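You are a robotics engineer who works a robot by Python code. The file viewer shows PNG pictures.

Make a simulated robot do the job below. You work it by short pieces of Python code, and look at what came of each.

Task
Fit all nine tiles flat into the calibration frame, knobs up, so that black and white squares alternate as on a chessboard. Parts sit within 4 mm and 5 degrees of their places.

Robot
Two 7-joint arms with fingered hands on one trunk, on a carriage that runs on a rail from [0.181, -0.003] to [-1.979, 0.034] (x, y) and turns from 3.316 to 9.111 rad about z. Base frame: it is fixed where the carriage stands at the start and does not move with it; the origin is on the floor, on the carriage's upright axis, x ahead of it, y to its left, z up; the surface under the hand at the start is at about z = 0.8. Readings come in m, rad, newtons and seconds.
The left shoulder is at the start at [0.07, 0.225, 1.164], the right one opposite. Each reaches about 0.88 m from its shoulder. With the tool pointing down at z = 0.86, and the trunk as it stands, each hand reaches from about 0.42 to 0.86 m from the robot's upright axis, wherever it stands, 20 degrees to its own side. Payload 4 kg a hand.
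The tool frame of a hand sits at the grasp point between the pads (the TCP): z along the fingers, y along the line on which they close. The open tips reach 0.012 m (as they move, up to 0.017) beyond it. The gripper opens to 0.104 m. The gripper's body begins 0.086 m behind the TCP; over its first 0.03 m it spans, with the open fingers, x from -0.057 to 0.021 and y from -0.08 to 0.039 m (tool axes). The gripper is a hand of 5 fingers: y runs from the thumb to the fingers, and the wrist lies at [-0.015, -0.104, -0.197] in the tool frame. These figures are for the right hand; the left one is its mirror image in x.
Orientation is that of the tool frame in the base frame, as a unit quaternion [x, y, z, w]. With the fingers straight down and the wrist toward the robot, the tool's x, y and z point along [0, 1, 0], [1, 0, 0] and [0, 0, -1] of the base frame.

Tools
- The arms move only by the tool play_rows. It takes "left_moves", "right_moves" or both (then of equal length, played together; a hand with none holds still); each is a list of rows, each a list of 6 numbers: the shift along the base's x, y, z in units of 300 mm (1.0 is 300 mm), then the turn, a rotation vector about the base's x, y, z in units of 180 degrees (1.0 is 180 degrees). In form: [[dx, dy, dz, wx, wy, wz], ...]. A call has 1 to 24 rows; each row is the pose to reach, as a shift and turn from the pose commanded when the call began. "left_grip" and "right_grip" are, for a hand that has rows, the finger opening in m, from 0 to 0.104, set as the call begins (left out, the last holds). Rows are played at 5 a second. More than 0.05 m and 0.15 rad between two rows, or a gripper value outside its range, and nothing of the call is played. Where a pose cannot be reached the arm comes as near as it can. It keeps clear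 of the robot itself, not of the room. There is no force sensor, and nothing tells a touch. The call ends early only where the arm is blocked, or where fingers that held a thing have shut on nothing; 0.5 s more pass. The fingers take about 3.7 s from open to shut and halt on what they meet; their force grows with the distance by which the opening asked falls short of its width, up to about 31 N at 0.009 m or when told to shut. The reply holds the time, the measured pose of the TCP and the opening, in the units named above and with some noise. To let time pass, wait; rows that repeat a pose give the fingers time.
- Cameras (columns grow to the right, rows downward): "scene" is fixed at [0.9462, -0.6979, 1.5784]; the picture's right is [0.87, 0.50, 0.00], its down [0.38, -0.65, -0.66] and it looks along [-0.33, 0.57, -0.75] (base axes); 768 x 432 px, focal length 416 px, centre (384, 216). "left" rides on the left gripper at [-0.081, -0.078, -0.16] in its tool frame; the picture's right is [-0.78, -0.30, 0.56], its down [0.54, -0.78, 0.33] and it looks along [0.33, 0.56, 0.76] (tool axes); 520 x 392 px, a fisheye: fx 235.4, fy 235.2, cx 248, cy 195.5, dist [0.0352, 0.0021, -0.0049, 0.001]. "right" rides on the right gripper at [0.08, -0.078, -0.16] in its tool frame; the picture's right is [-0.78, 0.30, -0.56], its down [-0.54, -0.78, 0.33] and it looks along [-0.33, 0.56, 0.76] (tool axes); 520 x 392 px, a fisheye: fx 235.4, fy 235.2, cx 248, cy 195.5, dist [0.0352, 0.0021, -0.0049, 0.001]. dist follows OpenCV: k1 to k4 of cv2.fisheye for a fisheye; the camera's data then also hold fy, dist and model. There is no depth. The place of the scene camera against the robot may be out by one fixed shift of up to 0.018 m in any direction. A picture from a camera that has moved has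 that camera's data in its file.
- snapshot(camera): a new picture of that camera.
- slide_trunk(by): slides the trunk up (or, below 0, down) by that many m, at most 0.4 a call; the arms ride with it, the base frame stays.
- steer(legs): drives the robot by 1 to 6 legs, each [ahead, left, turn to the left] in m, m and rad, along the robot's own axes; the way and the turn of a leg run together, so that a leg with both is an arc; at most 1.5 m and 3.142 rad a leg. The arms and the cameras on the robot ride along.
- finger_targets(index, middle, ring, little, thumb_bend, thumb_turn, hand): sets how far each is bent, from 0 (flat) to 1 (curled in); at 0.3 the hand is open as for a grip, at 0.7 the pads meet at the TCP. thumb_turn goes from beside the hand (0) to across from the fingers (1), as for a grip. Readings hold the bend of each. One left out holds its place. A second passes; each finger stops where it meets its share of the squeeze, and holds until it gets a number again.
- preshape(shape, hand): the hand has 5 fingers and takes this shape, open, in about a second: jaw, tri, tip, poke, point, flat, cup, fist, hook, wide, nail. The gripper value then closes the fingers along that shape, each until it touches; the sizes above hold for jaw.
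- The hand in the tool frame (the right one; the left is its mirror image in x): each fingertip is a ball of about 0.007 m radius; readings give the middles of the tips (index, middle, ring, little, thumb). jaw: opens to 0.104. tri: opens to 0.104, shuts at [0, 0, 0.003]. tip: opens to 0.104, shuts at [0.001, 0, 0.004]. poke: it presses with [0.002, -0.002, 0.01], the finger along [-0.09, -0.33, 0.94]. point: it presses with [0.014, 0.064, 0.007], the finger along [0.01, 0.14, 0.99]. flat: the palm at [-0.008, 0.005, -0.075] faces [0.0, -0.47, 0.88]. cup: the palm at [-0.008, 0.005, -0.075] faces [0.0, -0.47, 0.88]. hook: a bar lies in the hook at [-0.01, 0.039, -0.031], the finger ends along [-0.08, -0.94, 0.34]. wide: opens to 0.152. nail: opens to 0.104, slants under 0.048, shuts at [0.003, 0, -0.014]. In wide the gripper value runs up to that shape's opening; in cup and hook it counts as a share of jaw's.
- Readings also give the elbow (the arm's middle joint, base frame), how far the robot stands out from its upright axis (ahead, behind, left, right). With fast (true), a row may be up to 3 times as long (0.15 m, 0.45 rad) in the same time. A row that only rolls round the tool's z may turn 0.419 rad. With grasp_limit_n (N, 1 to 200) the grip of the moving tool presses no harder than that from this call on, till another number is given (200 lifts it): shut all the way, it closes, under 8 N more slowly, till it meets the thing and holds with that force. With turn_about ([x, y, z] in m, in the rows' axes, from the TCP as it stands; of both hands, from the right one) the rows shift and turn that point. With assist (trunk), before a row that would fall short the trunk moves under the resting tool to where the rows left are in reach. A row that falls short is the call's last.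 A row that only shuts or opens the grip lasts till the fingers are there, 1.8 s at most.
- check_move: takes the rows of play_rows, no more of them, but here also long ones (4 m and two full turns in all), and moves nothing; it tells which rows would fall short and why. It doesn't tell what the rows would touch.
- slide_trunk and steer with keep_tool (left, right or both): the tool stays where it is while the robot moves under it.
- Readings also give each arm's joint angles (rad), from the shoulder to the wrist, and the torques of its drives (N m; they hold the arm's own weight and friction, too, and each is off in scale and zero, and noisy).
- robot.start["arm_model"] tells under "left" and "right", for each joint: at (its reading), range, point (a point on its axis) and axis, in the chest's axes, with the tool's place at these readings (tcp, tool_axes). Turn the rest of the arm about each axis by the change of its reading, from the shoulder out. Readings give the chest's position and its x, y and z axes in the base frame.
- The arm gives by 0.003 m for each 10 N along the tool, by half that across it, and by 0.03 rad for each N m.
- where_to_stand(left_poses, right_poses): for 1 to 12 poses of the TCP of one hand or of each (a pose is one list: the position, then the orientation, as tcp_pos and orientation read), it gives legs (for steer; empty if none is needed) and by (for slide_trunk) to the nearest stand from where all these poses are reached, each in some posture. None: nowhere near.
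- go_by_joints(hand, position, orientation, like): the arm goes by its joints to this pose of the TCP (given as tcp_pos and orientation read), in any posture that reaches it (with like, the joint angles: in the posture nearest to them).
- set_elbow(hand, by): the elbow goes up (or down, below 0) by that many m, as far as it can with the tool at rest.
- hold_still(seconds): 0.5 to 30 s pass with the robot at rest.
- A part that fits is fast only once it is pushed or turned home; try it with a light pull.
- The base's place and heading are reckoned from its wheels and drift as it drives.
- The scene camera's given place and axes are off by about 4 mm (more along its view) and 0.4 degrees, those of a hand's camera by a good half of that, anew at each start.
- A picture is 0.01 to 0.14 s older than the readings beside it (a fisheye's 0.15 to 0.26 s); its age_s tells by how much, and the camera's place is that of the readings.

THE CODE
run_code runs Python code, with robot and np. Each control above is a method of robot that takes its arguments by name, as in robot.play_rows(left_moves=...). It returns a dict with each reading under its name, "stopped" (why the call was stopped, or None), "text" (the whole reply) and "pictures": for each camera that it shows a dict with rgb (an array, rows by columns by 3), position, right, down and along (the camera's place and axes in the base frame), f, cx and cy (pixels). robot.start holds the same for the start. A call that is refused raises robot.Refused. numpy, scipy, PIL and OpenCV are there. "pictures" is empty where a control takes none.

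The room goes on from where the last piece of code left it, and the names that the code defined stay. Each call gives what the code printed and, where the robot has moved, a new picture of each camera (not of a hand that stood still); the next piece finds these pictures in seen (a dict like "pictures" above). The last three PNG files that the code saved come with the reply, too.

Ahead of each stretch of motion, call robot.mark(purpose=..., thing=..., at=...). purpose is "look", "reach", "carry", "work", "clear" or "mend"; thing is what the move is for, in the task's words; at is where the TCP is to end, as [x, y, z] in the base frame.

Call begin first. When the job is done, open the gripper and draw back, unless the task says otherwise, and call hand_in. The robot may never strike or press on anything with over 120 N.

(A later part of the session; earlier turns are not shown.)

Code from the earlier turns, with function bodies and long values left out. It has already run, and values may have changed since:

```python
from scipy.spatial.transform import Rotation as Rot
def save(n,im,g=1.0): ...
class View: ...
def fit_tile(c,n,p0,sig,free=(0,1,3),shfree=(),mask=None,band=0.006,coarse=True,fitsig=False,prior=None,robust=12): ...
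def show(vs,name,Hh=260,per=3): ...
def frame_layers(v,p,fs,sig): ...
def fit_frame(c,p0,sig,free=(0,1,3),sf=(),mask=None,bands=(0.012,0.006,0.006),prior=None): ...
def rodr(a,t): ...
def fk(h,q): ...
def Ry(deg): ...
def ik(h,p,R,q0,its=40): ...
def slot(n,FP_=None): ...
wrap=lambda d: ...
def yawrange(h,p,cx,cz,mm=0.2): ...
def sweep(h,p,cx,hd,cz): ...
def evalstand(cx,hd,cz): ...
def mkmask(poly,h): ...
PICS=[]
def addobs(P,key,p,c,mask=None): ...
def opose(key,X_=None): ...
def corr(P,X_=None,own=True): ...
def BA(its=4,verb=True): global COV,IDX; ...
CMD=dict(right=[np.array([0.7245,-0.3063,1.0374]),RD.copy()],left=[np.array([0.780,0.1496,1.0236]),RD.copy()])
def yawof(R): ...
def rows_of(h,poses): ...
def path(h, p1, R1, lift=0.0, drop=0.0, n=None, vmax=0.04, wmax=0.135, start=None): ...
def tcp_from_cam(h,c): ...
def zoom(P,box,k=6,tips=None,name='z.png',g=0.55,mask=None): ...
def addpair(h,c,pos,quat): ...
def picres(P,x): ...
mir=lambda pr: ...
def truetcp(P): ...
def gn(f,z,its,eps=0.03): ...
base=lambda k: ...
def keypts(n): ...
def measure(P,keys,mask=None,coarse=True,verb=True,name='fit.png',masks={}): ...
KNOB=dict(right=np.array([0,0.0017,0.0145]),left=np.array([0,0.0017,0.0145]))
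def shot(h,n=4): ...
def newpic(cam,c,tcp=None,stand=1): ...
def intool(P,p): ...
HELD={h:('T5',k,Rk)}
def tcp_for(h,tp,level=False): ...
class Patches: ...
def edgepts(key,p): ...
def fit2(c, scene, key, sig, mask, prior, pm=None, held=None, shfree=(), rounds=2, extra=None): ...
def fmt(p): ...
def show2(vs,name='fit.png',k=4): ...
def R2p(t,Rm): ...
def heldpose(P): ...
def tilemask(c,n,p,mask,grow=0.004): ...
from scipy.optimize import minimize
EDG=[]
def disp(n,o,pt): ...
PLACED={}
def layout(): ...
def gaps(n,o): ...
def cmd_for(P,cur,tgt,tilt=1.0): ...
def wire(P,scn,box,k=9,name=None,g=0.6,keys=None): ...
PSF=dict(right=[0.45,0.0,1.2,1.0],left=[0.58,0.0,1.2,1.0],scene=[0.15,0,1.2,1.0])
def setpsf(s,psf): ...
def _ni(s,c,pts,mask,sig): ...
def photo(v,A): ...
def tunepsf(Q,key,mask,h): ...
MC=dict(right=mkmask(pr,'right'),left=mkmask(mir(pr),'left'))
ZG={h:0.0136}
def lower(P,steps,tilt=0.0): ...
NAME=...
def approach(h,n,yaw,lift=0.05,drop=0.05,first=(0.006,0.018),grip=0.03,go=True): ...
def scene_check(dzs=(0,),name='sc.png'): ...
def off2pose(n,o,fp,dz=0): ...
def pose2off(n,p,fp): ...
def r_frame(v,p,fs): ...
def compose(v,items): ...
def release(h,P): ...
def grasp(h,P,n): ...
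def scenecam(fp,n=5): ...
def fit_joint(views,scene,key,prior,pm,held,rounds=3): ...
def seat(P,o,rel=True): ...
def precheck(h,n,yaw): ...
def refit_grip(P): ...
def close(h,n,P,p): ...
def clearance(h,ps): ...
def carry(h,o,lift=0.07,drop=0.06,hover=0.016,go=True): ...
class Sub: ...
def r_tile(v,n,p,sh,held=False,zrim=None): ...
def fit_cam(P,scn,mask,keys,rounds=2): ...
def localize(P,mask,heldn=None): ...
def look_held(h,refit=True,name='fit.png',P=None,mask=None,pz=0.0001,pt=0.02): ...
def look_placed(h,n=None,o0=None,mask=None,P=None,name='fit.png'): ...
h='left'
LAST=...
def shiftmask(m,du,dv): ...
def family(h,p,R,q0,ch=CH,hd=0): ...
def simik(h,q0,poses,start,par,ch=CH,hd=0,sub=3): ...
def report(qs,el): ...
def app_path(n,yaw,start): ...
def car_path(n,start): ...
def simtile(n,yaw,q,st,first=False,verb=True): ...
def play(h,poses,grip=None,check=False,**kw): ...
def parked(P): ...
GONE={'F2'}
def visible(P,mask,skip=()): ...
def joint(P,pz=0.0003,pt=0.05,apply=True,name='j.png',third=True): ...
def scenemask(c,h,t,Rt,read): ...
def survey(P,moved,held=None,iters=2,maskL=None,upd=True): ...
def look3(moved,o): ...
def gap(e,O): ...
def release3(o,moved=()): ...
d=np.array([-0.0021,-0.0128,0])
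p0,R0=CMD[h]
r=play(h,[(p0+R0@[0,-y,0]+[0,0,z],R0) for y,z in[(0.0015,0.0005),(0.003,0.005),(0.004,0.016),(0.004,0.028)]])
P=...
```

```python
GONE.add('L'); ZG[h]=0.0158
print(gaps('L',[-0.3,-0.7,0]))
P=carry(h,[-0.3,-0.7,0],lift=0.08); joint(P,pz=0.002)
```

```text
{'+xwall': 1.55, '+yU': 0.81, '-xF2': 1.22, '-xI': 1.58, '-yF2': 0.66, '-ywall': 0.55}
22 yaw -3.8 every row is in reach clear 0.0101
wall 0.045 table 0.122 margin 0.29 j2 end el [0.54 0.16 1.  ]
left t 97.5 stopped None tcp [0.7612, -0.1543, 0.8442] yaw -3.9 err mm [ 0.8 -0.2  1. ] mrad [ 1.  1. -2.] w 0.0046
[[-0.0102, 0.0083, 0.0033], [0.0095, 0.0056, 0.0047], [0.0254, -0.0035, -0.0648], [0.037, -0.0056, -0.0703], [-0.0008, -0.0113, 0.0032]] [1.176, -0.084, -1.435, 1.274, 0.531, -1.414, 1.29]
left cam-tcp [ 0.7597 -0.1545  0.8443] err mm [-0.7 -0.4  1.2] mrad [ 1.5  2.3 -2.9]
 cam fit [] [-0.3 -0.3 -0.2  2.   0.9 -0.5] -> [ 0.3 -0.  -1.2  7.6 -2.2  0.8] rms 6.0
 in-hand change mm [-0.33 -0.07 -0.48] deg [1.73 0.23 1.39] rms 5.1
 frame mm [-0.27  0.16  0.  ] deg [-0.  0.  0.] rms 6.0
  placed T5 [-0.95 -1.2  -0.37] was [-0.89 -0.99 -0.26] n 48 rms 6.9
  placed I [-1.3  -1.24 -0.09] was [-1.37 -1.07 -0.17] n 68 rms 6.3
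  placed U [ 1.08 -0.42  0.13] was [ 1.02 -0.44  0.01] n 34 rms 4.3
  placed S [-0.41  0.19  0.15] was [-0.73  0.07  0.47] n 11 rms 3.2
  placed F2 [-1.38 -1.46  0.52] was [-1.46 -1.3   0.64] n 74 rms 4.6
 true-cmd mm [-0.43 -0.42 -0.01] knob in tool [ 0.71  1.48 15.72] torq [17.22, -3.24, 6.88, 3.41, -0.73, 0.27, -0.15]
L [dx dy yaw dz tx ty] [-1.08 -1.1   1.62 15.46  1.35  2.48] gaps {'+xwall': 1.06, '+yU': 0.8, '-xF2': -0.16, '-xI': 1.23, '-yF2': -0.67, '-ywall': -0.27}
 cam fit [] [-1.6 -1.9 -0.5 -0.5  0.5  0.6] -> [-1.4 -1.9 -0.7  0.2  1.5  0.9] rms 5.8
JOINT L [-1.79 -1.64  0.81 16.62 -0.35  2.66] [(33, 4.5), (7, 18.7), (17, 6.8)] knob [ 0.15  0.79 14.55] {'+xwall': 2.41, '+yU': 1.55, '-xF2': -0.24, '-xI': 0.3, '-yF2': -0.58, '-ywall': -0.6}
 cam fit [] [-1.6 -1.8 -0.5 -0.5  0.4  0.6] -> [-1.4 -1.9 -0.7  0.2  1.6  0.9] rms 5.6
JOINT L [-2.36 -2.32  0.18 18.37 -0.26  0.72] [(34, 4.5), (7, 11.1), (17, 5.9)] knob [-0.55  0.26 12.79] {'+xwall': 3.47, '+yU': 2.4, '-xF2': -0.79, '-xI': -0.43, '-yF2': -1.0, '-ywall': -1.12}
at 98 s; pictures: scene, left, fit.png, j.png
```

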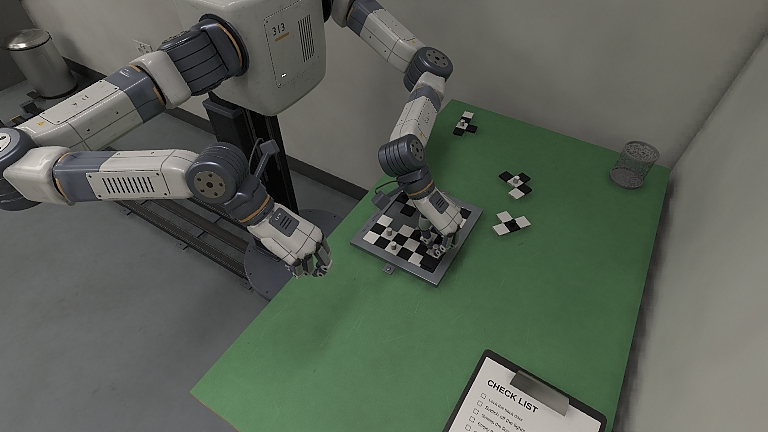

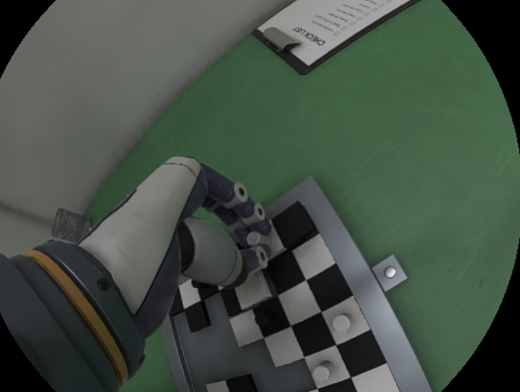

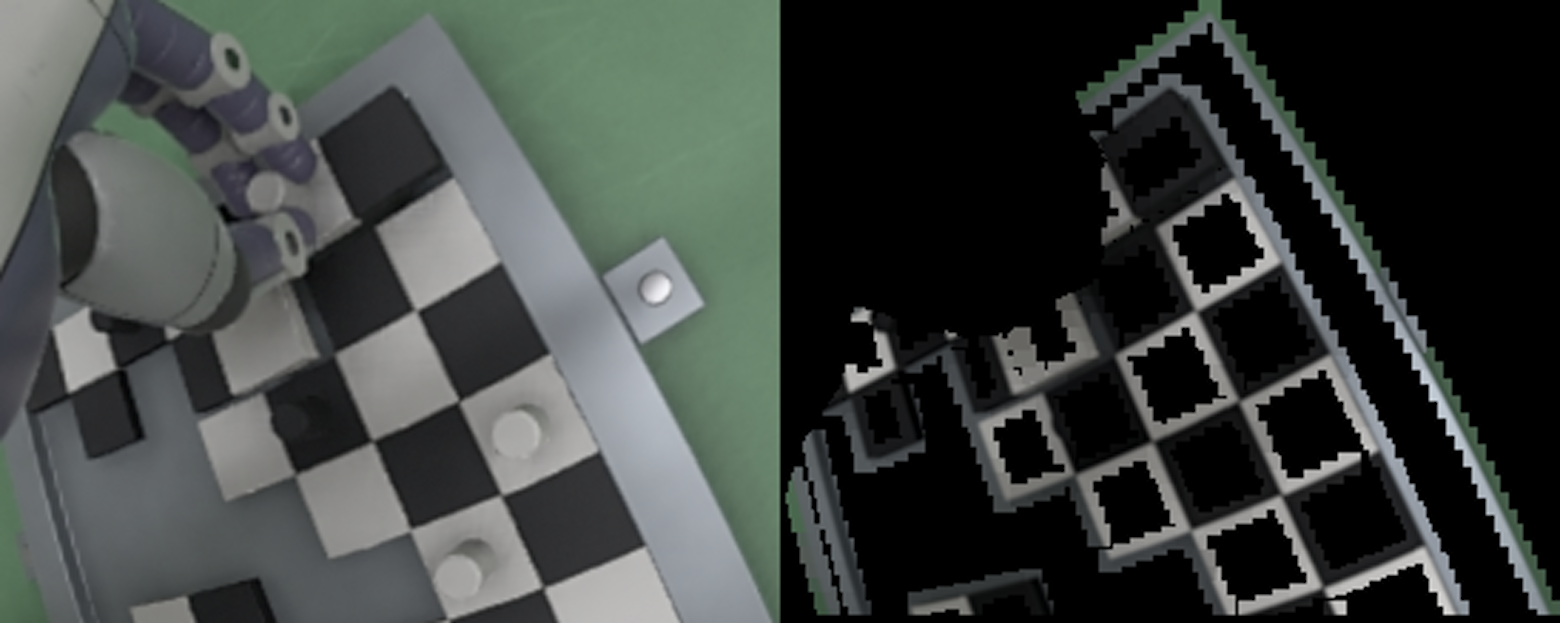

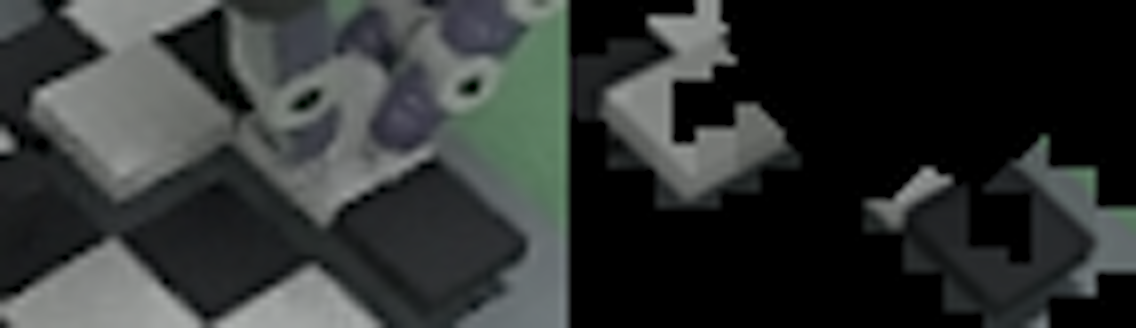

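```python
survey(P,[],'L',upd=False)
def scan_z(P,zs):
    n=HELD[h][0]; cs=scenecam(P['scn']['frame'],8); ms=scenemask(cs,h,*truetcp(P),P['read']); c3,m3=parked(P); c=corr(P); p0=P['scn'][n]; d=(p0[:3]-c['position']); d/=-d[2]
    for z in zs:
        scn=dict(P['scn']); q=p0.copy(); q[:3]+=d*(z*1e-3-HELD[h][1][2]); scn[n]=q; out=[]
        for vw in[(c,PSF[h],MC[h],40),(cs,PSF['scene'],ms,50),(c3,PSF['right'],m3,40)]:
            s2=dict(scn); V=fit_joint([vw],s2,n,[.003,.003,0,.05 if vw[0] is c else .002,0,0],q,n); out.append((pose2off(n,s2[n],scn['frame'])[:3].round(2).tolist(),float(V[0].rms.round(1))))
            if vw[0] is cs: show2(V,'a.png',12)
        print(z,out)
scan_z(P,[12,13,14,15,16])
```

```text
left [ 0.2  0.  -1.1  8.1 -2.1  0.7] 6.0
  right [-1.4 -1.9 -0.7  0.3  1.5  0.9] 5.7
  left [ 0.2  0.  -1.1  8.  -2.1  0.7] 6.0
  right [-1.3 -1.9 -0.8  0.7  2.   1.1] 5.7
T5 [-0.93 -1.14 -0.4 ] [(48, 6.9), (21, 15.9), (39, 7.3)]
I [-1.31 -1.22 -0.09] [(68, 6.3), (21, 14.1), (30, 7.4)]
U [ 1.04 -0.42  0.12] [(34, 4.1), (23, 6.5)]
S [-0.68  0.03  0.43] [(11, 3.6), (4, 4.6), (22, 5.9)]
F2 [-1.38 -1.45  0.53] [(74, 4.6), (15, 12.1), (33, 6.4)]
L [-2.38 -2.39  0.09 18.43  0.01  0.17] [(34, 4.4), (7, 11.2), (17, 5.9)]
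[-0.00054886  0.00026698  0.01272763]
L {'+xwall': 3.56, '+yU': 2.5, '-xF2': -0.83, '-xI': -0.47, '-yF2': -1.05, '-ywall': -1.17}
 cam fit [] [-1.6 -1.8 -0.5 -0.5  0.4  0.6] -> [-1.4 -1.9 -0.7  0.3  1.6  0.9] rms 5.6
12 [([-2.56, -2.71, 0.07], 4.6), ([-2.27, -2.99, 0.09], 11.1), ([-3.27, -2.89, 0.13], 5.4)]
13 [([-2.17, -2.25, 0.06], 4.4), ([-2.54, -2.32, 0.09], 11.1), ([-2.5, -2.26, 0.12], 5.3)]
14 [([-1.6, -1.87, -0.18], 5.1), ([-2.82, -1.62, 0.09], 10.3), ([-1.75, -1.62, 0.12], 5.7)]
15 [([-1.06, -1.46, -0.31], 5.9), ([-3.09, -0.93, 0.09], 10.3), ([-1.0, -0.94, 0.12], 6.3)]
16 [([-0.62, -1.04, -0.35], 6.6), ([-3.36, -0.27, 0.09], 10.3), ([-0.27, -0.2, 0.13], 6.8)]
at 98 s; pictures: a.png
```

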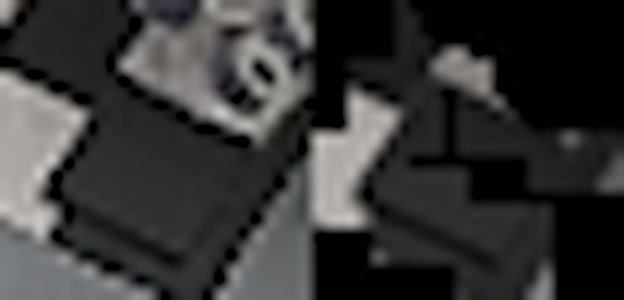

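```python
PLACED['F2']=np.array([-1.42,-1.38,0.58]); PLACED['I']=np.array([-1.34,-1.15,-0.12]); PLACED['T5']=np.array([-0.91,-1.05,-0.3]); PLACED['U']=np.array([1.04,-0.43,0.07])
def bestpose(n):
    E=[e for e in EDG if e[0]==n and (e[1] in PLACED or e[1] in('wall','#'))]
    f=lambda z:np.log(np.exp(-np.array([gap(e,{**PLACED,n:z}) for e in E])/0.2).sum())+0.05*z[2]**2
    z=minimize(f,np.zeros(3),tol=1e-9).x; print('best',n,z.round(2),gaps(n,z)); return z
def look2(pz=0.0005):
    P=look_held('left',name=None,pt=0.005,refit=False); joint(P,pz=pz,pt=0.02,name=None); return P
o=bestpose('L'); r=lower(P,[(o,16),(o,12),(o,9),(o,7.8)]); P=look2()
```

```text
best L [-0.28 -0.59  0.22] {'+xwall': 1.36, '+yU': 0.68, '-xF2': 1.3, '-xI': 1.64, '-yF2': 0.84, '-ywall': 0.61}
 move mm [  2.13   1.77 -10.63] deg [ 0.   -0.    0.13]
left t 98.7 stopped None tcp [0.7613, -0.1535, 0.8333] yaw -3.5 err mm [-1.3 -1.1  0.8] mrad [0. 3. 3.] w 0.0046
left cam-tcp [ 0.7605 -0.1524  0.8332] err mm [-2.1 -0.   0.6] mrad [1.8 3.2 2.9]
 cam fit [] [ 0.3 -1.5  1.   1.   0.4 -0.3] -> [ 1.2 -1.2  0.3  3.9  1.4  1.3] rms 5.9
 in-hand change mm [ 0.18 -0.07 -0.  ] deg [-0.    0.06  0.16] rms 4.4
 true-cmd mm [-0.86 -1.18  0.9 ] knob in tool [-0.61  0.45 12.73] torq [17.63, -3.52, 6.98, 2.79, -0.89, 0.18, -0.09]
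L [dx dy yaw dz tx ty] [-0.49 -1.45  0.57  8.72 -0.15  0.58] gaps {'+xwall': 1.29, '+yU': 1.45, '-xF2': 1.18, '-xI': 1.53, '-yF2': -0.11, '-ywall': -0.35}
 cam fit [] [-1.5 -1.9 -0.1 -0.3  0.4  0.6] -> [-1.4 -2.  -0.2  0.4  1.4  0.6] rms 5.7
JOINT L [-0.33 -1.29  1.    8.33  0.1   1.22] [(34, 4.2), (6, 13.6), (15, 6.8)] knob [-0.44  0.6  13.12] {'+xwall': 0.8, '+yU': 1.18, '-xF2': 1.02, '-xI': 1.8, '-yF2': -0.28, '-ywall': -0.3}
at 99 s; pictures: scene, left
```

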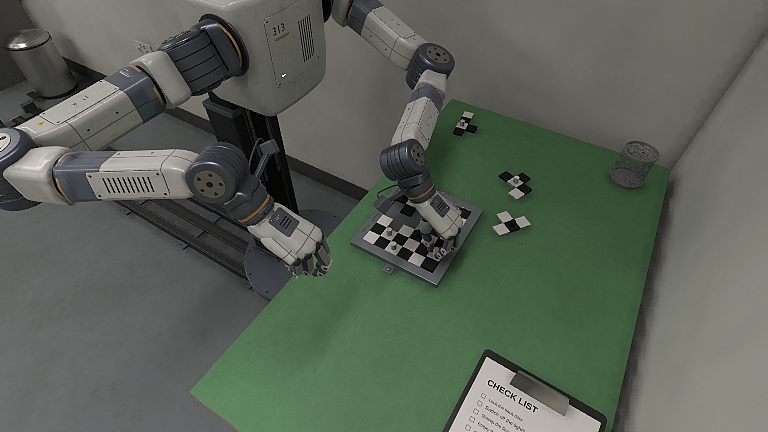

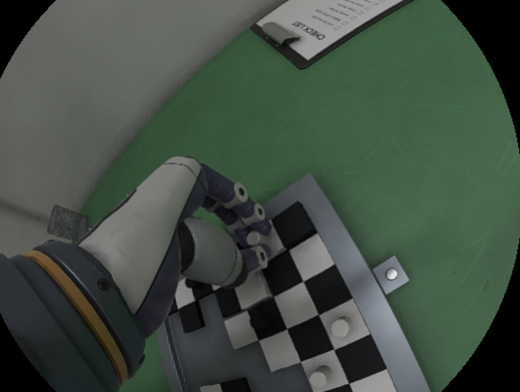

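```python
def setcur(P,o6):
    n=HELD['left'][0]; p=off2pose(n,o6[:3],P['scn']['frame'],o6[3]*1e-3); p[4:]=np.radians(o6[4:]); P['scn'][n]=p; P['o']=np.array(o6,float); HELD['left']=(n,*intool(P,p)); ZG['left']=HELD['left'][1][2]
def look2(pz=0.0005):
    P=look_held('left',name=None,pt=0.005,refit=False); a=P['o'].copy(); joint(P,pz=pz,pt=0.01,name=None); setcur(P,(a+P['o'])/2); print('MEAN',P['o'].round(2),gaps(HELD['left'][0],P['o'][:3])); return P
setcur(P,[-0.43,-1.38,0.65,8.55,-0.1,0.6])
r=lower(P,[(o,8.0),(o,7.2),(o,6.8)]); P=look2()
```

```text
move mm [ 0.17  0.8  -1.75] deg [-0.   -0.   -0.43]
left t 99.3 stopped None tcp [0.7628, -0.1522, 0.8324] yaw -4.0 err mm [ 0.1 -0.6  1.6] mrad [0. 6. 2.] w 0.0046
left cam-tcp [ 0.7626 -0.1514  0.8318] err mm [-0.1  0.2  1. ] mrad [0.6 2.5 1.2]
 cam fit [] [-1.3 -2.1  1.   0.8  0.4  0.3] -> [-0.4 -2.   0.2  4.4  1.7  1.6] rms 5.7
 in-hand change mm [-0.09 -0.05  0.  ] deg [-0.03  0.04  0.1 ] rms 4.4
 true-cmd mm [-0.58 -1.85  1.18] knob in tool [-0.6   0.42 12.89] torq [17.77, -2.73, 6.85, 3.07, -0.83, 0.21, -0.05]
L [dx dy yaw dz tx ty] [-0.16 -1.35  0.09  7.01 -0.11  0.68] gaps {'+xwall': 1.34, '+yU': 1.48, '-xF2': 1.39, '-xI': 1.73, '-yF2': 0.11, '-ywall': -0.13}
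 cam fit [] [-1.6 -1.9 -0.1 -0.5  0.5  0.5] -> [-1.5 -2.1 -0.3  0.5  1.5  0.6] rms 5.7
JOINT L [-0.08 -1.15  0.36  6.72  0.07  0.83] [(34, 4.2), (6, 12.9), (15, 6.0)] knob [-0.39  0.49 13.17] {'+xwall': 1.05, '+yU': 1.2, '-xF2': 1.54, '-xI': 1.88, '-yF2': 0.24, '-ywall': 0.01}
MEAN [-0.12 -1.25  0.22  6.87 -0.02  0.75] {'+xwall': 1.2, '+yU': 1.34, '-xF2': 1.46, '-xI': 1.8, '-yF2': 0.18, '-ywall': -0.06}
at 99 s; pictures: scene
```

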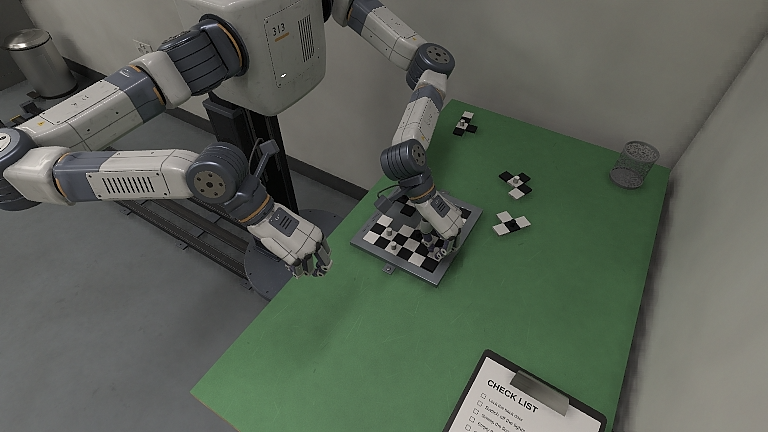

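```python
o2=o+[0.1,0.35,0]; r=lower(P,[(o2,6.8),(o2,5.6),(o2,4.0),(o2,2.8)]); print(r['left_fingertips'],r['left_joint torques']); P=look2()
```

```text
move mm [-0.04  1.02 -4.07] deg [-0. -0. -0.]
left t 100.3 stopped None tcp [0.7635, -0.1486, 0.8275] yaw -4.0 err mm [0.8 1.9 0.8] mrad [0. 6. 2.] w 0.0046
[[-0.0102, 0.0083, 0.0033], [0.0095, 0.0056, 0.0047], [0.0254, -0.0035, -0.0648], [0.037, -0.0056, -0.0703], [-0.0008, -0.0113, 0.0032]] [17.14, -3.77, 6.41, 3.03, -0.9, 0.14, -0.01]
left cam-tcp [ 0.7626 -0.1503  0.8271] err mm [-0.1  0.3  0.4] mrad [0.5 3.4 2.8]
 cam fit [] [-1.1 -1.2  1.8  1.6  0.7 -1.2] -> [-0.2 -0.9  0.8  3.5  4.4 -0.8] rms 6.6
 in-hand change mm [-0.07 -0.03  0.02] deg [0.12 0.01 0.12] rms 4.6
 true-cmd mm [-0.26 -0.64  1.22] knob in tool [-0.53  0.39 13.02] torq [17.14, -3.77, 6.41, 3.03, -0.9, 0.14, -0.01]
L [dx dy yaw dz tx ty] [-0.01  0.99  0.3   2.93 -0.07  1.08] gaps {'+xwall': 1.02, '+yU': -0.92, '-xF2': 1.59, '-xI': 1.94, '-yF2': 2.4, '-ywall': 2.16}
 cam fit [] [-1.6 -1.9 -0.1 -0.3  0.3  0.4] -> [-1.7 -1.8  0.4 -1.3  2.7 -0.9] rms 6.2
JOINT L [-0.16  0.83  0.28  3.28 -0.38  1.33] [(34, 4.5), (6, 13.2), (15, 6.6)] knob [-0.7   0.25 12.66] {'+xwall': 1.19, '+yU': -0.75, '-xF2': 1.44, '-xI': 1.78, '-yF2': 2.24, '-ywall': 2.01}
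MEAN [-0.08  0.91  0.29  3.1  -0.23  1.2 ] {'+xwall': 1.11, '+yU': -0.84, '-xF2': 1.52, '-xI': 1.86, '-yF2': 2.32, '-ywall': 2.09}
at 100 s; pictures: scene, left
```

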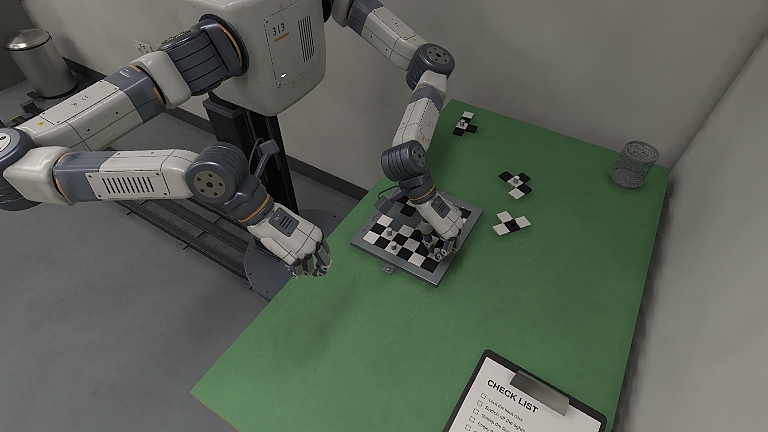

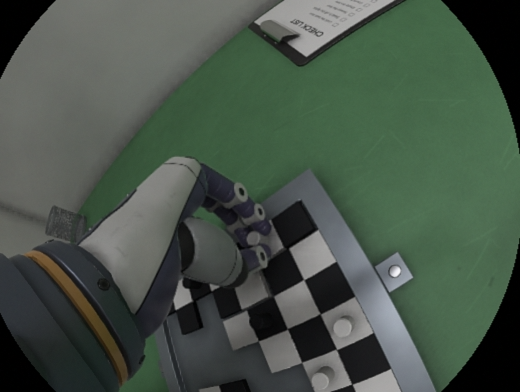

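```python
o2=[1.3,-1.9,0]; r=lower(P,[([0.7,-0.6,0.1],2.5),(o2,1.8),(o2,0.4),(o2,-1.5)],tilt=0.6); print(r['left_fingertips'],r['left_joint torques'])
PLACED['U']=np.array([1.04,0.4,0]); P=look3(['U'],None)
```

```text
move mm [ 1.17 -2.86 -4.6 ] deg [ 0.13 -0.72 -0.29]
left t 101.3 stopped None tcp [0.7635, -0.1536, 0.825] yaw -4.5 err mm [-0.3 -0.2  2.9] mrad [-4. -0. -2.] w 0.0045
[[-0.0098, 0.0074, 0.0038], [0.0095, 0.0056, 0.0047], [0.0254, -0.0035, -0.0648], [0.037, -0.0056, -0.0703], [-0.001, -0.0123, 0.0036]] [15.29, -5.17, 5.55, 2.9, -0.35, 0.79, -0.01]
left cam-tcp [ 0.7637 -0.1539  0.8253] err mm [-0.1 -0.4  3.2] mrad [-2.4 -1.9 -2.9]
 cam fit [] [-1.4 -0.2  1.3  1.7  0.8  0.4] -> [-0.3  0.2  0.5  4.7  2.2  1.8] rms 6.7
by hand pose [ 1.2  -1.49 -0.18  1.04 -0.2   0.05]
  left [-0.3  0.2  0.5  4.6  2.1  1.8] 6.7
  right [-1.6 -2.6 -0.7  1.   1.9  1.4] 5.7
  left [-0.3  0.2  0.5  4.6  2.3  2.1] 6.3
  right [-1.8 -2.6 -0.7  0.9  1.5  1. ] 5.7
T5 [-0.86 -1.25 -0.44] [(40, 6.4), (19, 16.4), (39, 7.6)]
I [-1.33 -1.26 -0.09] [(74, 6.4), (21, 15.2), (29, 7.8)]
U [0.92 0.92 0.09] [(36, 3.1), (20, 6.2)]
S [-0.67 -0.01  0.42] [(3, 2.0), (3, 5.6), (22, 5.8)]
F2 [-1.37 -1.5   0.55] [(76, 5.5), (13, 13.3), (31, 7.0)]
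L [ 1.01 -1.11  0.22  0.9   0.76 -0.53] [(34, 4.8), (6, 13.4), (15, 7.8)]
[-0.00026466  0.00011065  0.01296475]
U {'+xwall': 0.26, '+y#': -0.06, '-xF2': 3.06}
L {'+xwall': 0.06, '+yU': 2.56, '-xF2': 2.57, '-xI': 2.93, '-yF2': 0.45, '-ywall': 0.08}
true-cmd [-0.42 -0.25  3.72]
at 101 s; pictures: scene
```

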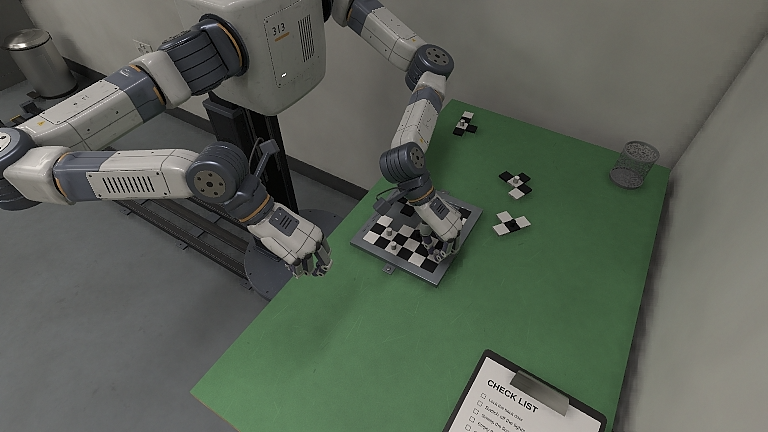

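```python
P=release3([1.1,-1.1,0.1]); zoom(PICS[-1],(20,20,180,180),k=6,name='a.png')
for y in(20,30): precheck(h,'F1',y)
```

```text
left t 102.7 stopped None tcp [0.7651, -0.1552, 0.8273] yaw -4.6 err mm [ 1.3 -1.8  5.2] mrad [-8.  2. -5.] w 0.0365
left cam-tcp [ 0.7624 -0.1553  0.8254] err mm [-1.4 -1.8  3.3] mrad [-7.   2.  -2.5]
 cam fit [] [-0.3 -1.1  0.4  0.8  0.3 -0.8] -> [ 1.  -0.9 -0.8  5.4 -2.1 -0.3] rms 6.1
  free fit L [ 1.04 -1.64  0.12  0.34  0.6   0.6 ]
  placed L [ 1.19 -1.53 -0.22] was [ 1.1 -1.1  0.1] n 33 rms 4.7
  placed F2 [-1.5  -1.57  0.05] was [-1.37 -1.5   0.55] n 72 rms 4.7
  placed U [1.12 0.54 0.05] was [0.92 0.92 0.09] n 28 rms 2.9
  placed I [-1.25 -1.36 -0.08] was [-1.33 -1.26 -0.09] n 75 rms 5.6
  placed T5 [-0.91 -1.42 -0.15] was [-0.86 -1.25 -0.44] n 38 rms 6.0
  left [ 1.  -0.9 -0.7  5.1 -2.1 -0.4] 6.1
  right [-1.7 -2.8 -0.3  0.4  2.3  0.9] 5.9
  left [ 1.  -0.9 -0.7  5.1 -2.  -0.2] 5.9
  right [-1.6 -2.8 -0.5  1.   2.7  1. ] 6.0
T5 [-0.97 -1.23 -0.12] [(38, 6.7), (19, 16.1), (37, 7.4)]
I [-1.25 -1.34 -0.1 ] [(75, 5.7), (21, 15.2), (29, 7.5)]
U [ 0.95  0.59 -0.07] [(29, 3.1), (19, 6.8)]
S [-0.5  -0.08  0.38] [(22, 6.0)]
F2 [-1.49 -1.53  0.06] [(72, 4.6), (14, 13.4), (29, 6.5)]
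L [ 1.11 -1.45 -0.17] [(33, 4.8), (9, 14.6), (16, 8.2)]
L {'+xwall': 0.0, '+yU': 2.53, '-xF2': 3.07, '-xI': 2.81, '-yF2': 0.64, '-ywall': -0.25}
F1 20 -138 every row is in reach
F1 30 -128 every row is in reach
at 103 s; pictures: scene, left, fit.png, a.png
```

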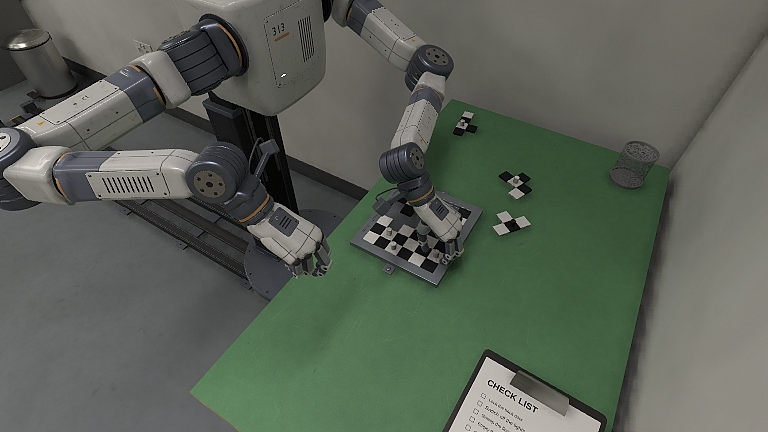

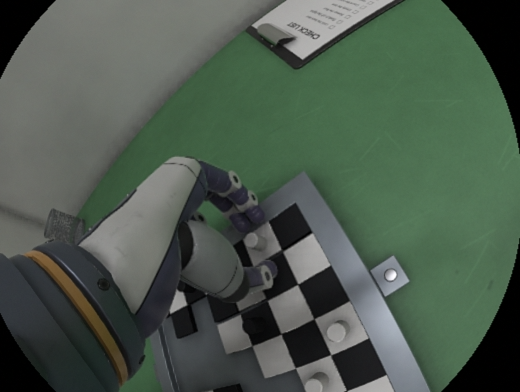

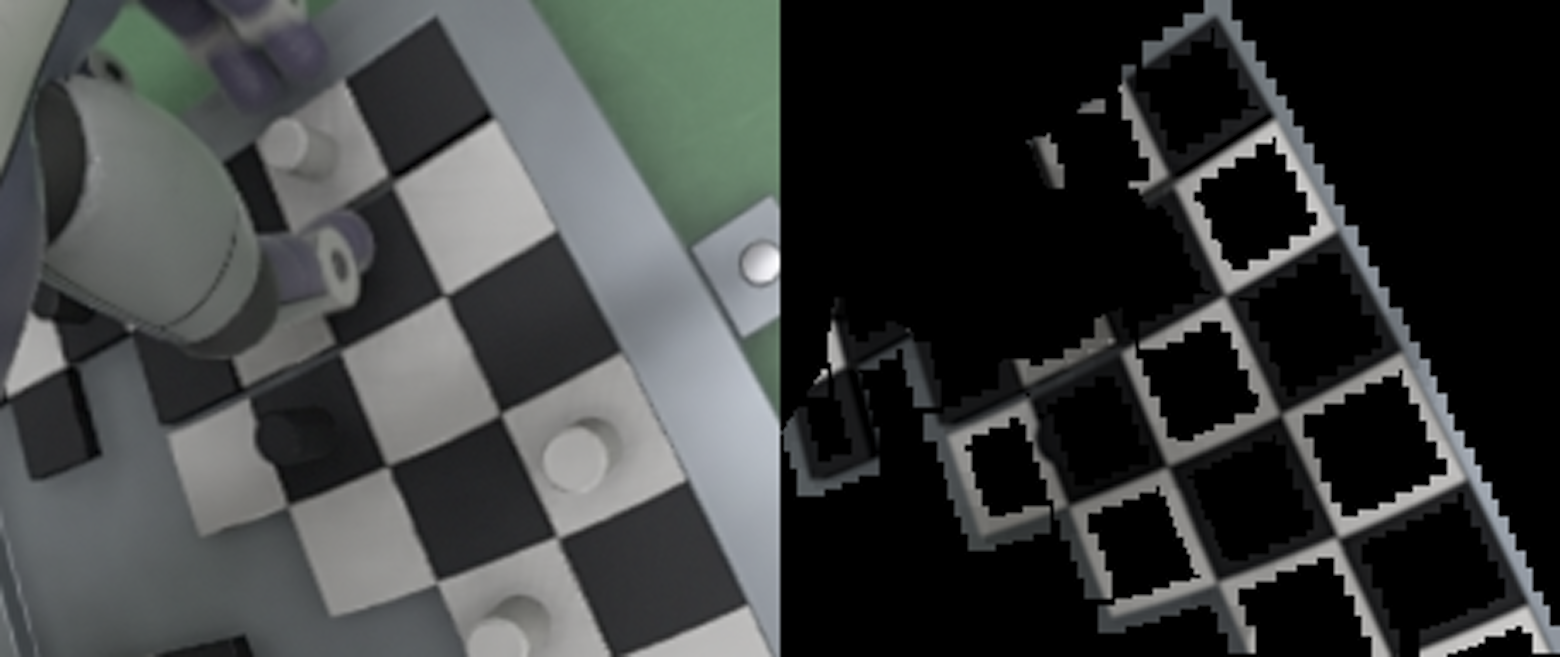

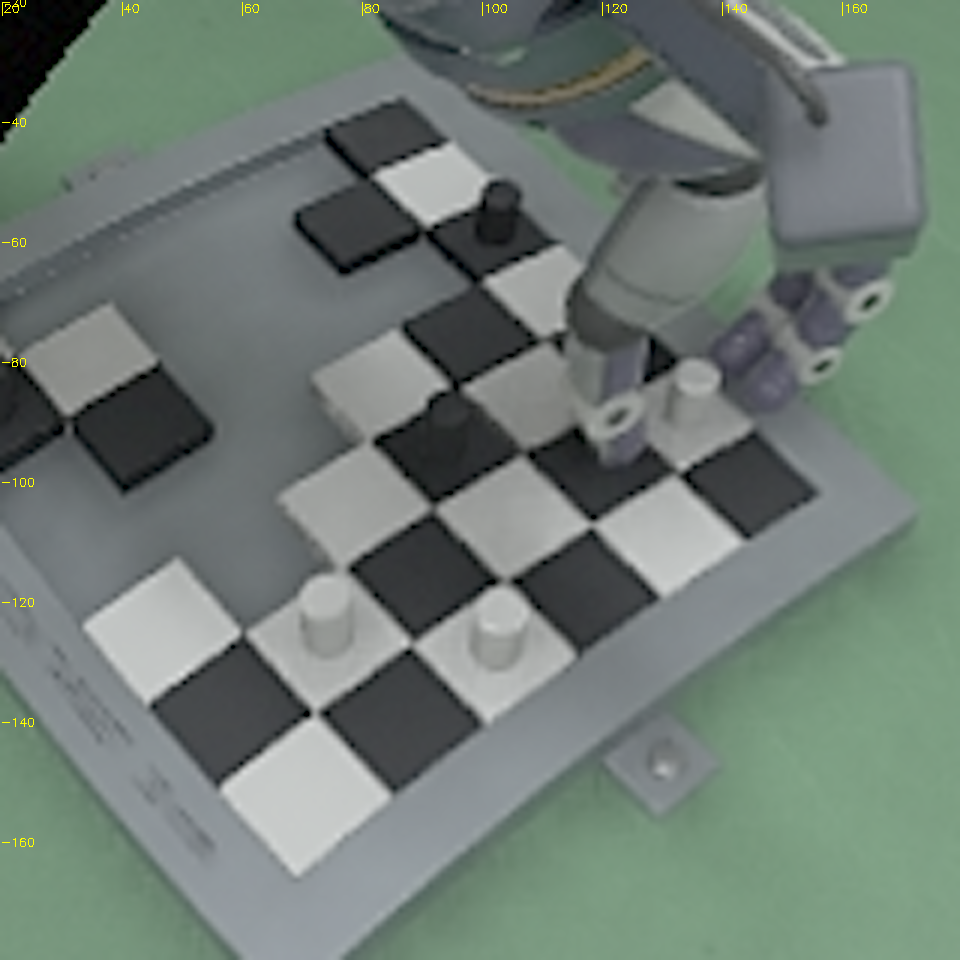

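```python
PLACED['S']=np.array([-0.71,0.07,0.46]); PLACED['L']=np.array([1.1,-1.3,-0.1]); PLACED['T5']=np.array([-0.95,-1.12,-0.12])
KNOB['left']=np.array([0,0.0012,0.0152])
P=approach(h,'F1',25,first=(0.009,0.023,0.036),lift=0.03); P=grasp(h,P,'F1')
```

```text
16 every row is in reach
wall 0.076 table 0.168 margin 0.32 j2 end el [0.53 0.39 1.06]
left t 106.7 stopped None tcp [0.834, 0.1733, 0.8488] yaw 24.7 err mm [-3.7 -0.8 -0.8] mrad [-3.  2. -4.] w 0.0287
left cam-tcp [0.8351 0.1741 0.8486] err mm [-2.6  0.  -0.9] mrad [-1.7  2.2 -4.9]
  left F1 d mm [-0.7 -0.9  1.3] deg [-0.36  0.    0.  ] rms 4.3
knob in tool [-1.6  2.6 41. ] [1.222, 0.572, -1.407, 1.52, 0.644, -1.412, 1.431]
  left T4 d mm [-1.5 -0.8  1.7] deg [-0.18  0.    0.  ] rms 3.3
true-cmd [-1.9  0.4 -1.8] down [  0.6  -0.3 -27.5]
left t 108.0 stopped None tcp [0.8371, 0.1728, 0.8227] yaw 24.7 err mm [-1.2 -1.   0.7] mrad [-3.  2. -4.] w 0.0287
left cam-tcp [0.8369 0.1729 0.8231] err mm [-1.3 -0.9  1.1] mrad [-2.4 -0.3 -1.6]
  left F1 d mm [-2.   0.1 -1.3] deg [0.07 0.   0.  ] rms 4.6
  left T4 d mm [-2.   0.4 -0.7] deg [0.11 0.   0.  ] rms 3.3
knob in tool [ 1.6  0.5 18.1]
zs [0.0181 0.0181 0.0158]
left t 109.8 stopped None tcp [0.8371, 0.1729, 0.8225] yaw 24.7 err mm [-1.2 -0.9  0.5] mrad [-3.  2. -4.] w 0.0059
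[[-0.0082, 0.0078, 0.0038], [0.0094, 0.0079, 0.0037], [0.0253, -0.0063, -0.0608], [0.0357, -0.0066, -0.0669], [0.0001, -0.0106, 0.003]]
left cam-tcp [0.837 0.173 0.823] err mm [-1.3 -0.8  0.9] mrad [-2.1 -0.2 -1.8]
grip: moved mm [-0.69  0.72 -0.78] deg [-0.27  0.11 -0.3 ] rms 4.1 5.2 [ 1.52  1.73 17.45]
at 110 s; pictures: scene, left, fit.png
```

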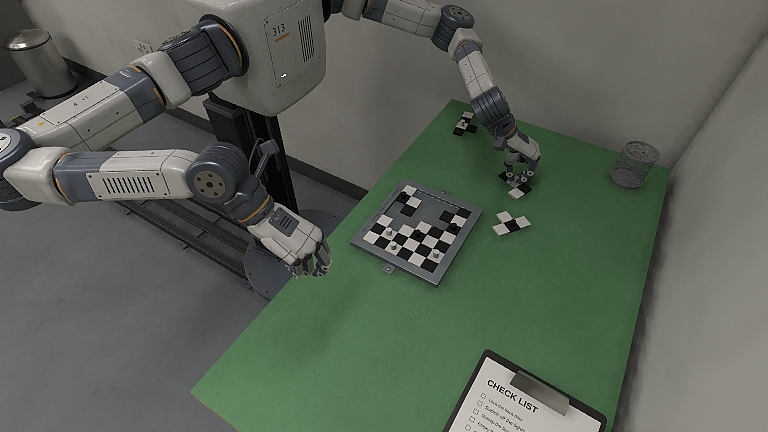

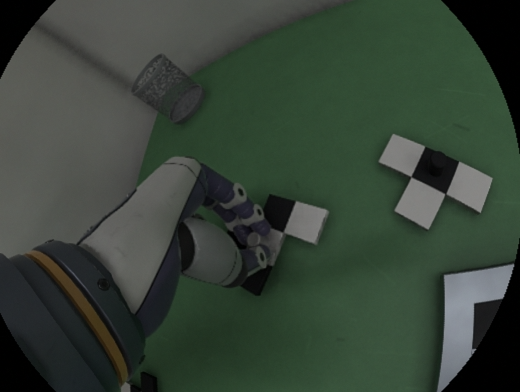

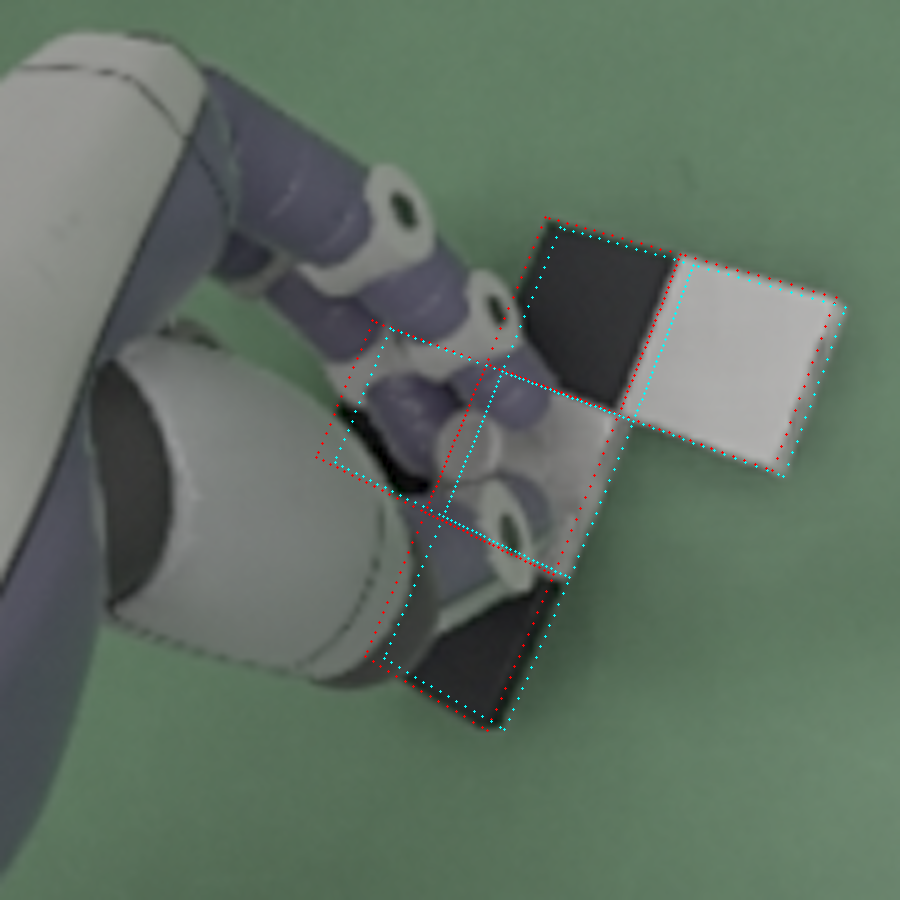

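```python
GONE.add('F1'); print(bestpose('F1')); k=HELD[h][1]; HELD[h]=('F1',k+np.array([-0.45,-0.43,-1])*0.001,HELD[h][2]); ZG[h]=HELD[h][1][2]
def carry(h,o,lift=0.07,drop=0.06,hover=0.016,tilt=None):
    n=HELD[h][0]; pt,Rt=tcp_for(h,off2pose(n,o,opose('frame'))); up=[(CMD[h][0]+[0,0,0.006],CMD[h][1])]
    if tilt is not None: D=Rot.from_rotvec(np.radians([*tilt,0])).as_matrix(); kk=Rt@HELD[h][1]; pt=pt+kk-D@kk; Rt=D@Rt
    ps=up+path(h,pt+[0,0,hover+0.002],Rt,lift=lift,drop=drop,start=up[-1],vmax=0.03,wmax=0.1485)+[(pt+[0,0,hover],Rt)]; kw={}
    if len(ps)>24: ps=up+path(h,pt+[0,0,hover],Rt,lift=lift,drop=drop,start=up[-1],vmax=0.03,wmax=0.1485,n=23)
    st=max(np.linalg.norm(Rot.from_matrix(b[1]@a[1].T).as_rotvec()) for a,b in zip(ps[:-1],ps[1:]))
    if st>0.1495: kw=dict(fast=True)
    r=robot.check_move(**{h+'_moves':rows_of(h,ps)}); cl=clearance(h,ps); print(len(ps),'step',round(st,3),'yaw',yawof(Rt).round(1),r['text'].split('\n')[0],'clear',round(cl,4))
    if not r['text'].startswith('every row') or cl<0.005: print(r['text']); return
    robot.mark(purpose="carry",thing=NAME[n],at=pt.tolist()); r=play(h,ps,**kw); print(r[h+'_fingertips'],r[h+'_joint angles'])
    P=look_held(h,pt=0.02); joint(P,pz=0.002); joint(P,pz=0.002); return P
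P=carry(h,[-1.5,-0.5,0],lift=0.08,hover=0.019,tilt=(-1.0,3.0))
```

```text
best F1 [-1.07 -0.56 -0.21] {'+xF2': 0.04, '+xS': 0.88, '+yS': 0.91, '-xT5': 0.25, '-xwall': 0.13, '-yF2': 1.38, '-yT5': 1.1}
[-1.06859782 -0.55973444 -0.20765261]
24 step 0.141 yaw -133.1 every row is in reach clear 0.0084
wall 0.041 table 0.174 margin 0.56 j2 end el [0.57 0.25 1.05]
left t 115.0 stopped None tcp [0.6431, -0.0904, 0.8467] yaw -132.8 err mm [ 0.  -1.2 -0.6] mrad [5. 2. 5.] w 0.005
[[-0.0099, 0.0071, 0.0038], [0.0094, 0.0079, 0.0037], [0.0254, -0.0044, -0.0663], [0.0371, -0.0049, -0.0713], [0.0001, -0.0106, 0.003]] [1.223, 0.15, -1.415, 1.258, 1.885, -1.37, -1.3]
left cam-tcp [ 0.6423 -0.09    0.8474] err mm [-0.8 -0.8  0.1] mrad [ 3.8 -1.3  2.6]
 cam fit [] [ 0.4 -0.1  3.   0.3 -0.1 -0.6] -> [-0.7  3.   0.6 -0.9  1.   0.8] rms 6.6
 in-hand change mm [0.43 0.09 0.13] deg [-1.84  1.3  -2.49] rms 9.1
 frame mm [-0.07 -0.13  0.  ] deg [-0.03  0.    0.  ] rms 7.1
  placed T5 [-1.21 -1.32 -0.24] was [-0.95 -1.12 -0.12] n 7 rms 3.9
  placed I [-1.23 -1.44  0.2 ] was [-1.25 -1.34 -0.1 ] n 6 rms 5.7
  placed U [1.07 0.66 0.02] was [ 0.95  0.59 -0.07] n 52 rms 5.5
  placed S [-0.69  0.05  0.39] was [-0.71  0.07  0.46] n 66 rms 5.3
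  placed F2 [-1.4  -1.38 -0.11] was [-1.49 -1.53  0.06] n 33 rms 5.4
  placed L [ 0.87 -1.14 -0.19] was [ 1.1 -1.3 -0.1] n 32 rms 8.0
 true-cmd mm [-1.51  2.14  0.68] knob in tool [ 1.32  0.95 16.29] torq [17.97, -1.99, 7.21, 2.91, 0.69, 0.26, -0.06]
F1 [dx dy yaw dz tx ty] [-2.56  1.78 -1.65 19.91  0.12  0.68] gaps {'+xF2': 1.16, '+xS': 1.24, '+yS': -2.56, '-xT5': -2.38, '-xwall': -1.74, '-yF2': 2.59, '-yT5': 3.06}
 cam fit [] [-0.8 -1.7  0.2  0.1  0.4 -0.6] -> [-0.7 -2.   0.8  0.1  1.6 -0.6] rms 6.8
JOINT F1 [-2.54  1.99 -1.75 20.29  0.62  0.69] [(40, 9.0), (10, 11.4), (22, 8.5)] knob [ 1.18  0.8  15.91] {'+xF2': 1.11, '+xS': 1.13, '+yS': -2.86, '-xT5': -2.44, '-xwall': -1.75, '-yF2': 2.72, '-yT5': 3.24}
 cam fit [] [-0.8 -1.7  0.2 -0.2  0.2 -0.6] -> [-0.7 -2.   0.8  0.1  1.7 -0.6] rms 6.7
JOINT F1 [-2.54  1.98 -1.78 20.22  0.7   0.72] [(40, 8.9), (10, 11.3), (22, 8.3)] knob [ 1.19  0.8  15.98] {'+xF2': 1.1, '+xS': 1.11, '+yS': -2.87, '-xT5': -2.46, '-xwall': -1.76, '-yF2': 2.69, '-yT5': 3.23}
at 115 s; pictures: scene, left, fit.png, j.png
```

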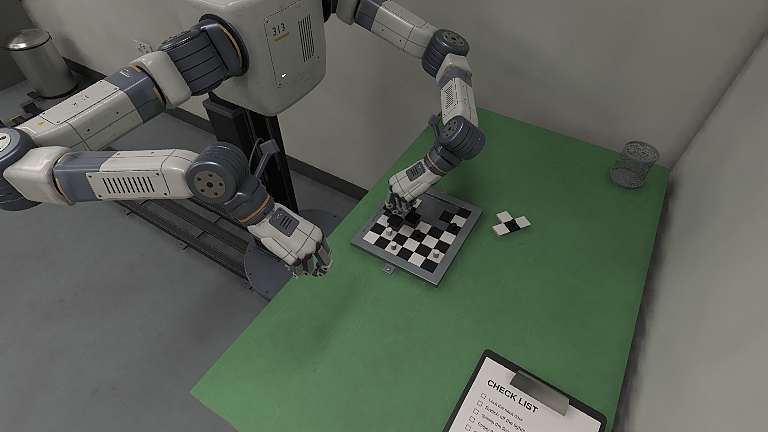

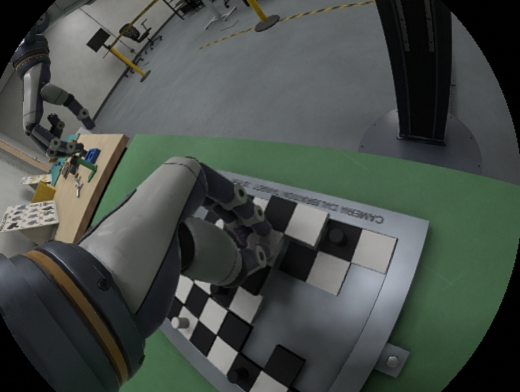

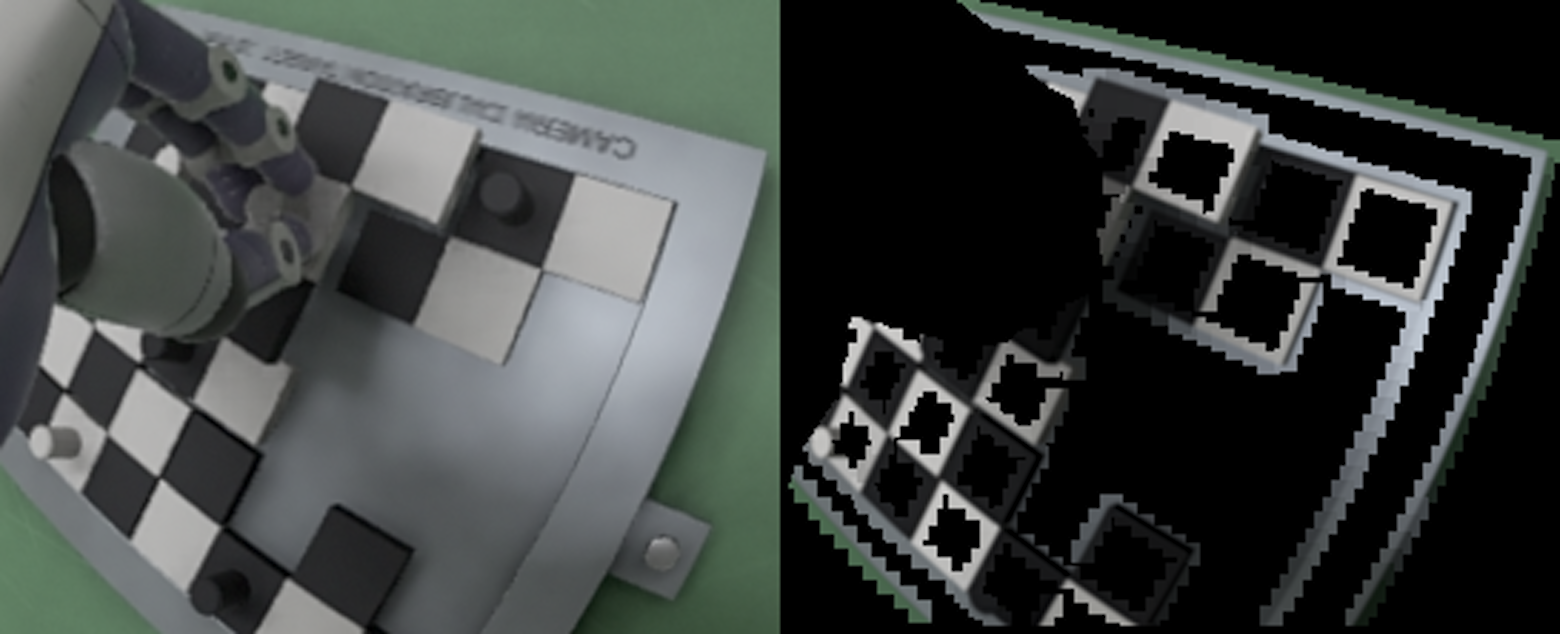

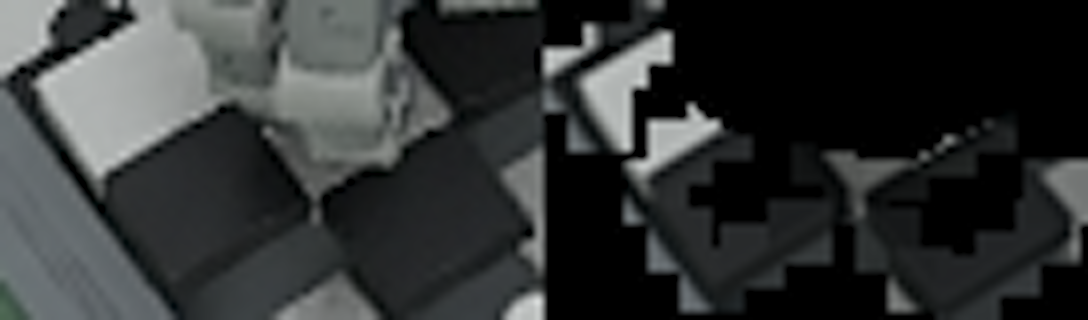

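```python
PLACED['F2']=np.array([-1.45,-1.47,0.0]); PLACED['U']=np.array([1.02,0.63,0.0]); PLACED['L']=np.array([1.0,-1.25,-0.15])
a=wire(P,{},(225,180,345,320),6,g=0.5); b=wire(P,P['scn'],(225,180,345,320),6,g=0.5,keys=['F1']); save('a.png',np.hstack([a,b]))
Q=PICS[-1]; a=wire(Q,{},(5,55,105,150),7,g=0.5); b=wire(Q,P['scn'],(5,55,105,150),7,g=0.5,keys=['F1']); save('b.png',np.hstack([a,b]))
```

```text
at 115 s; pictures: a.png, b.png
```

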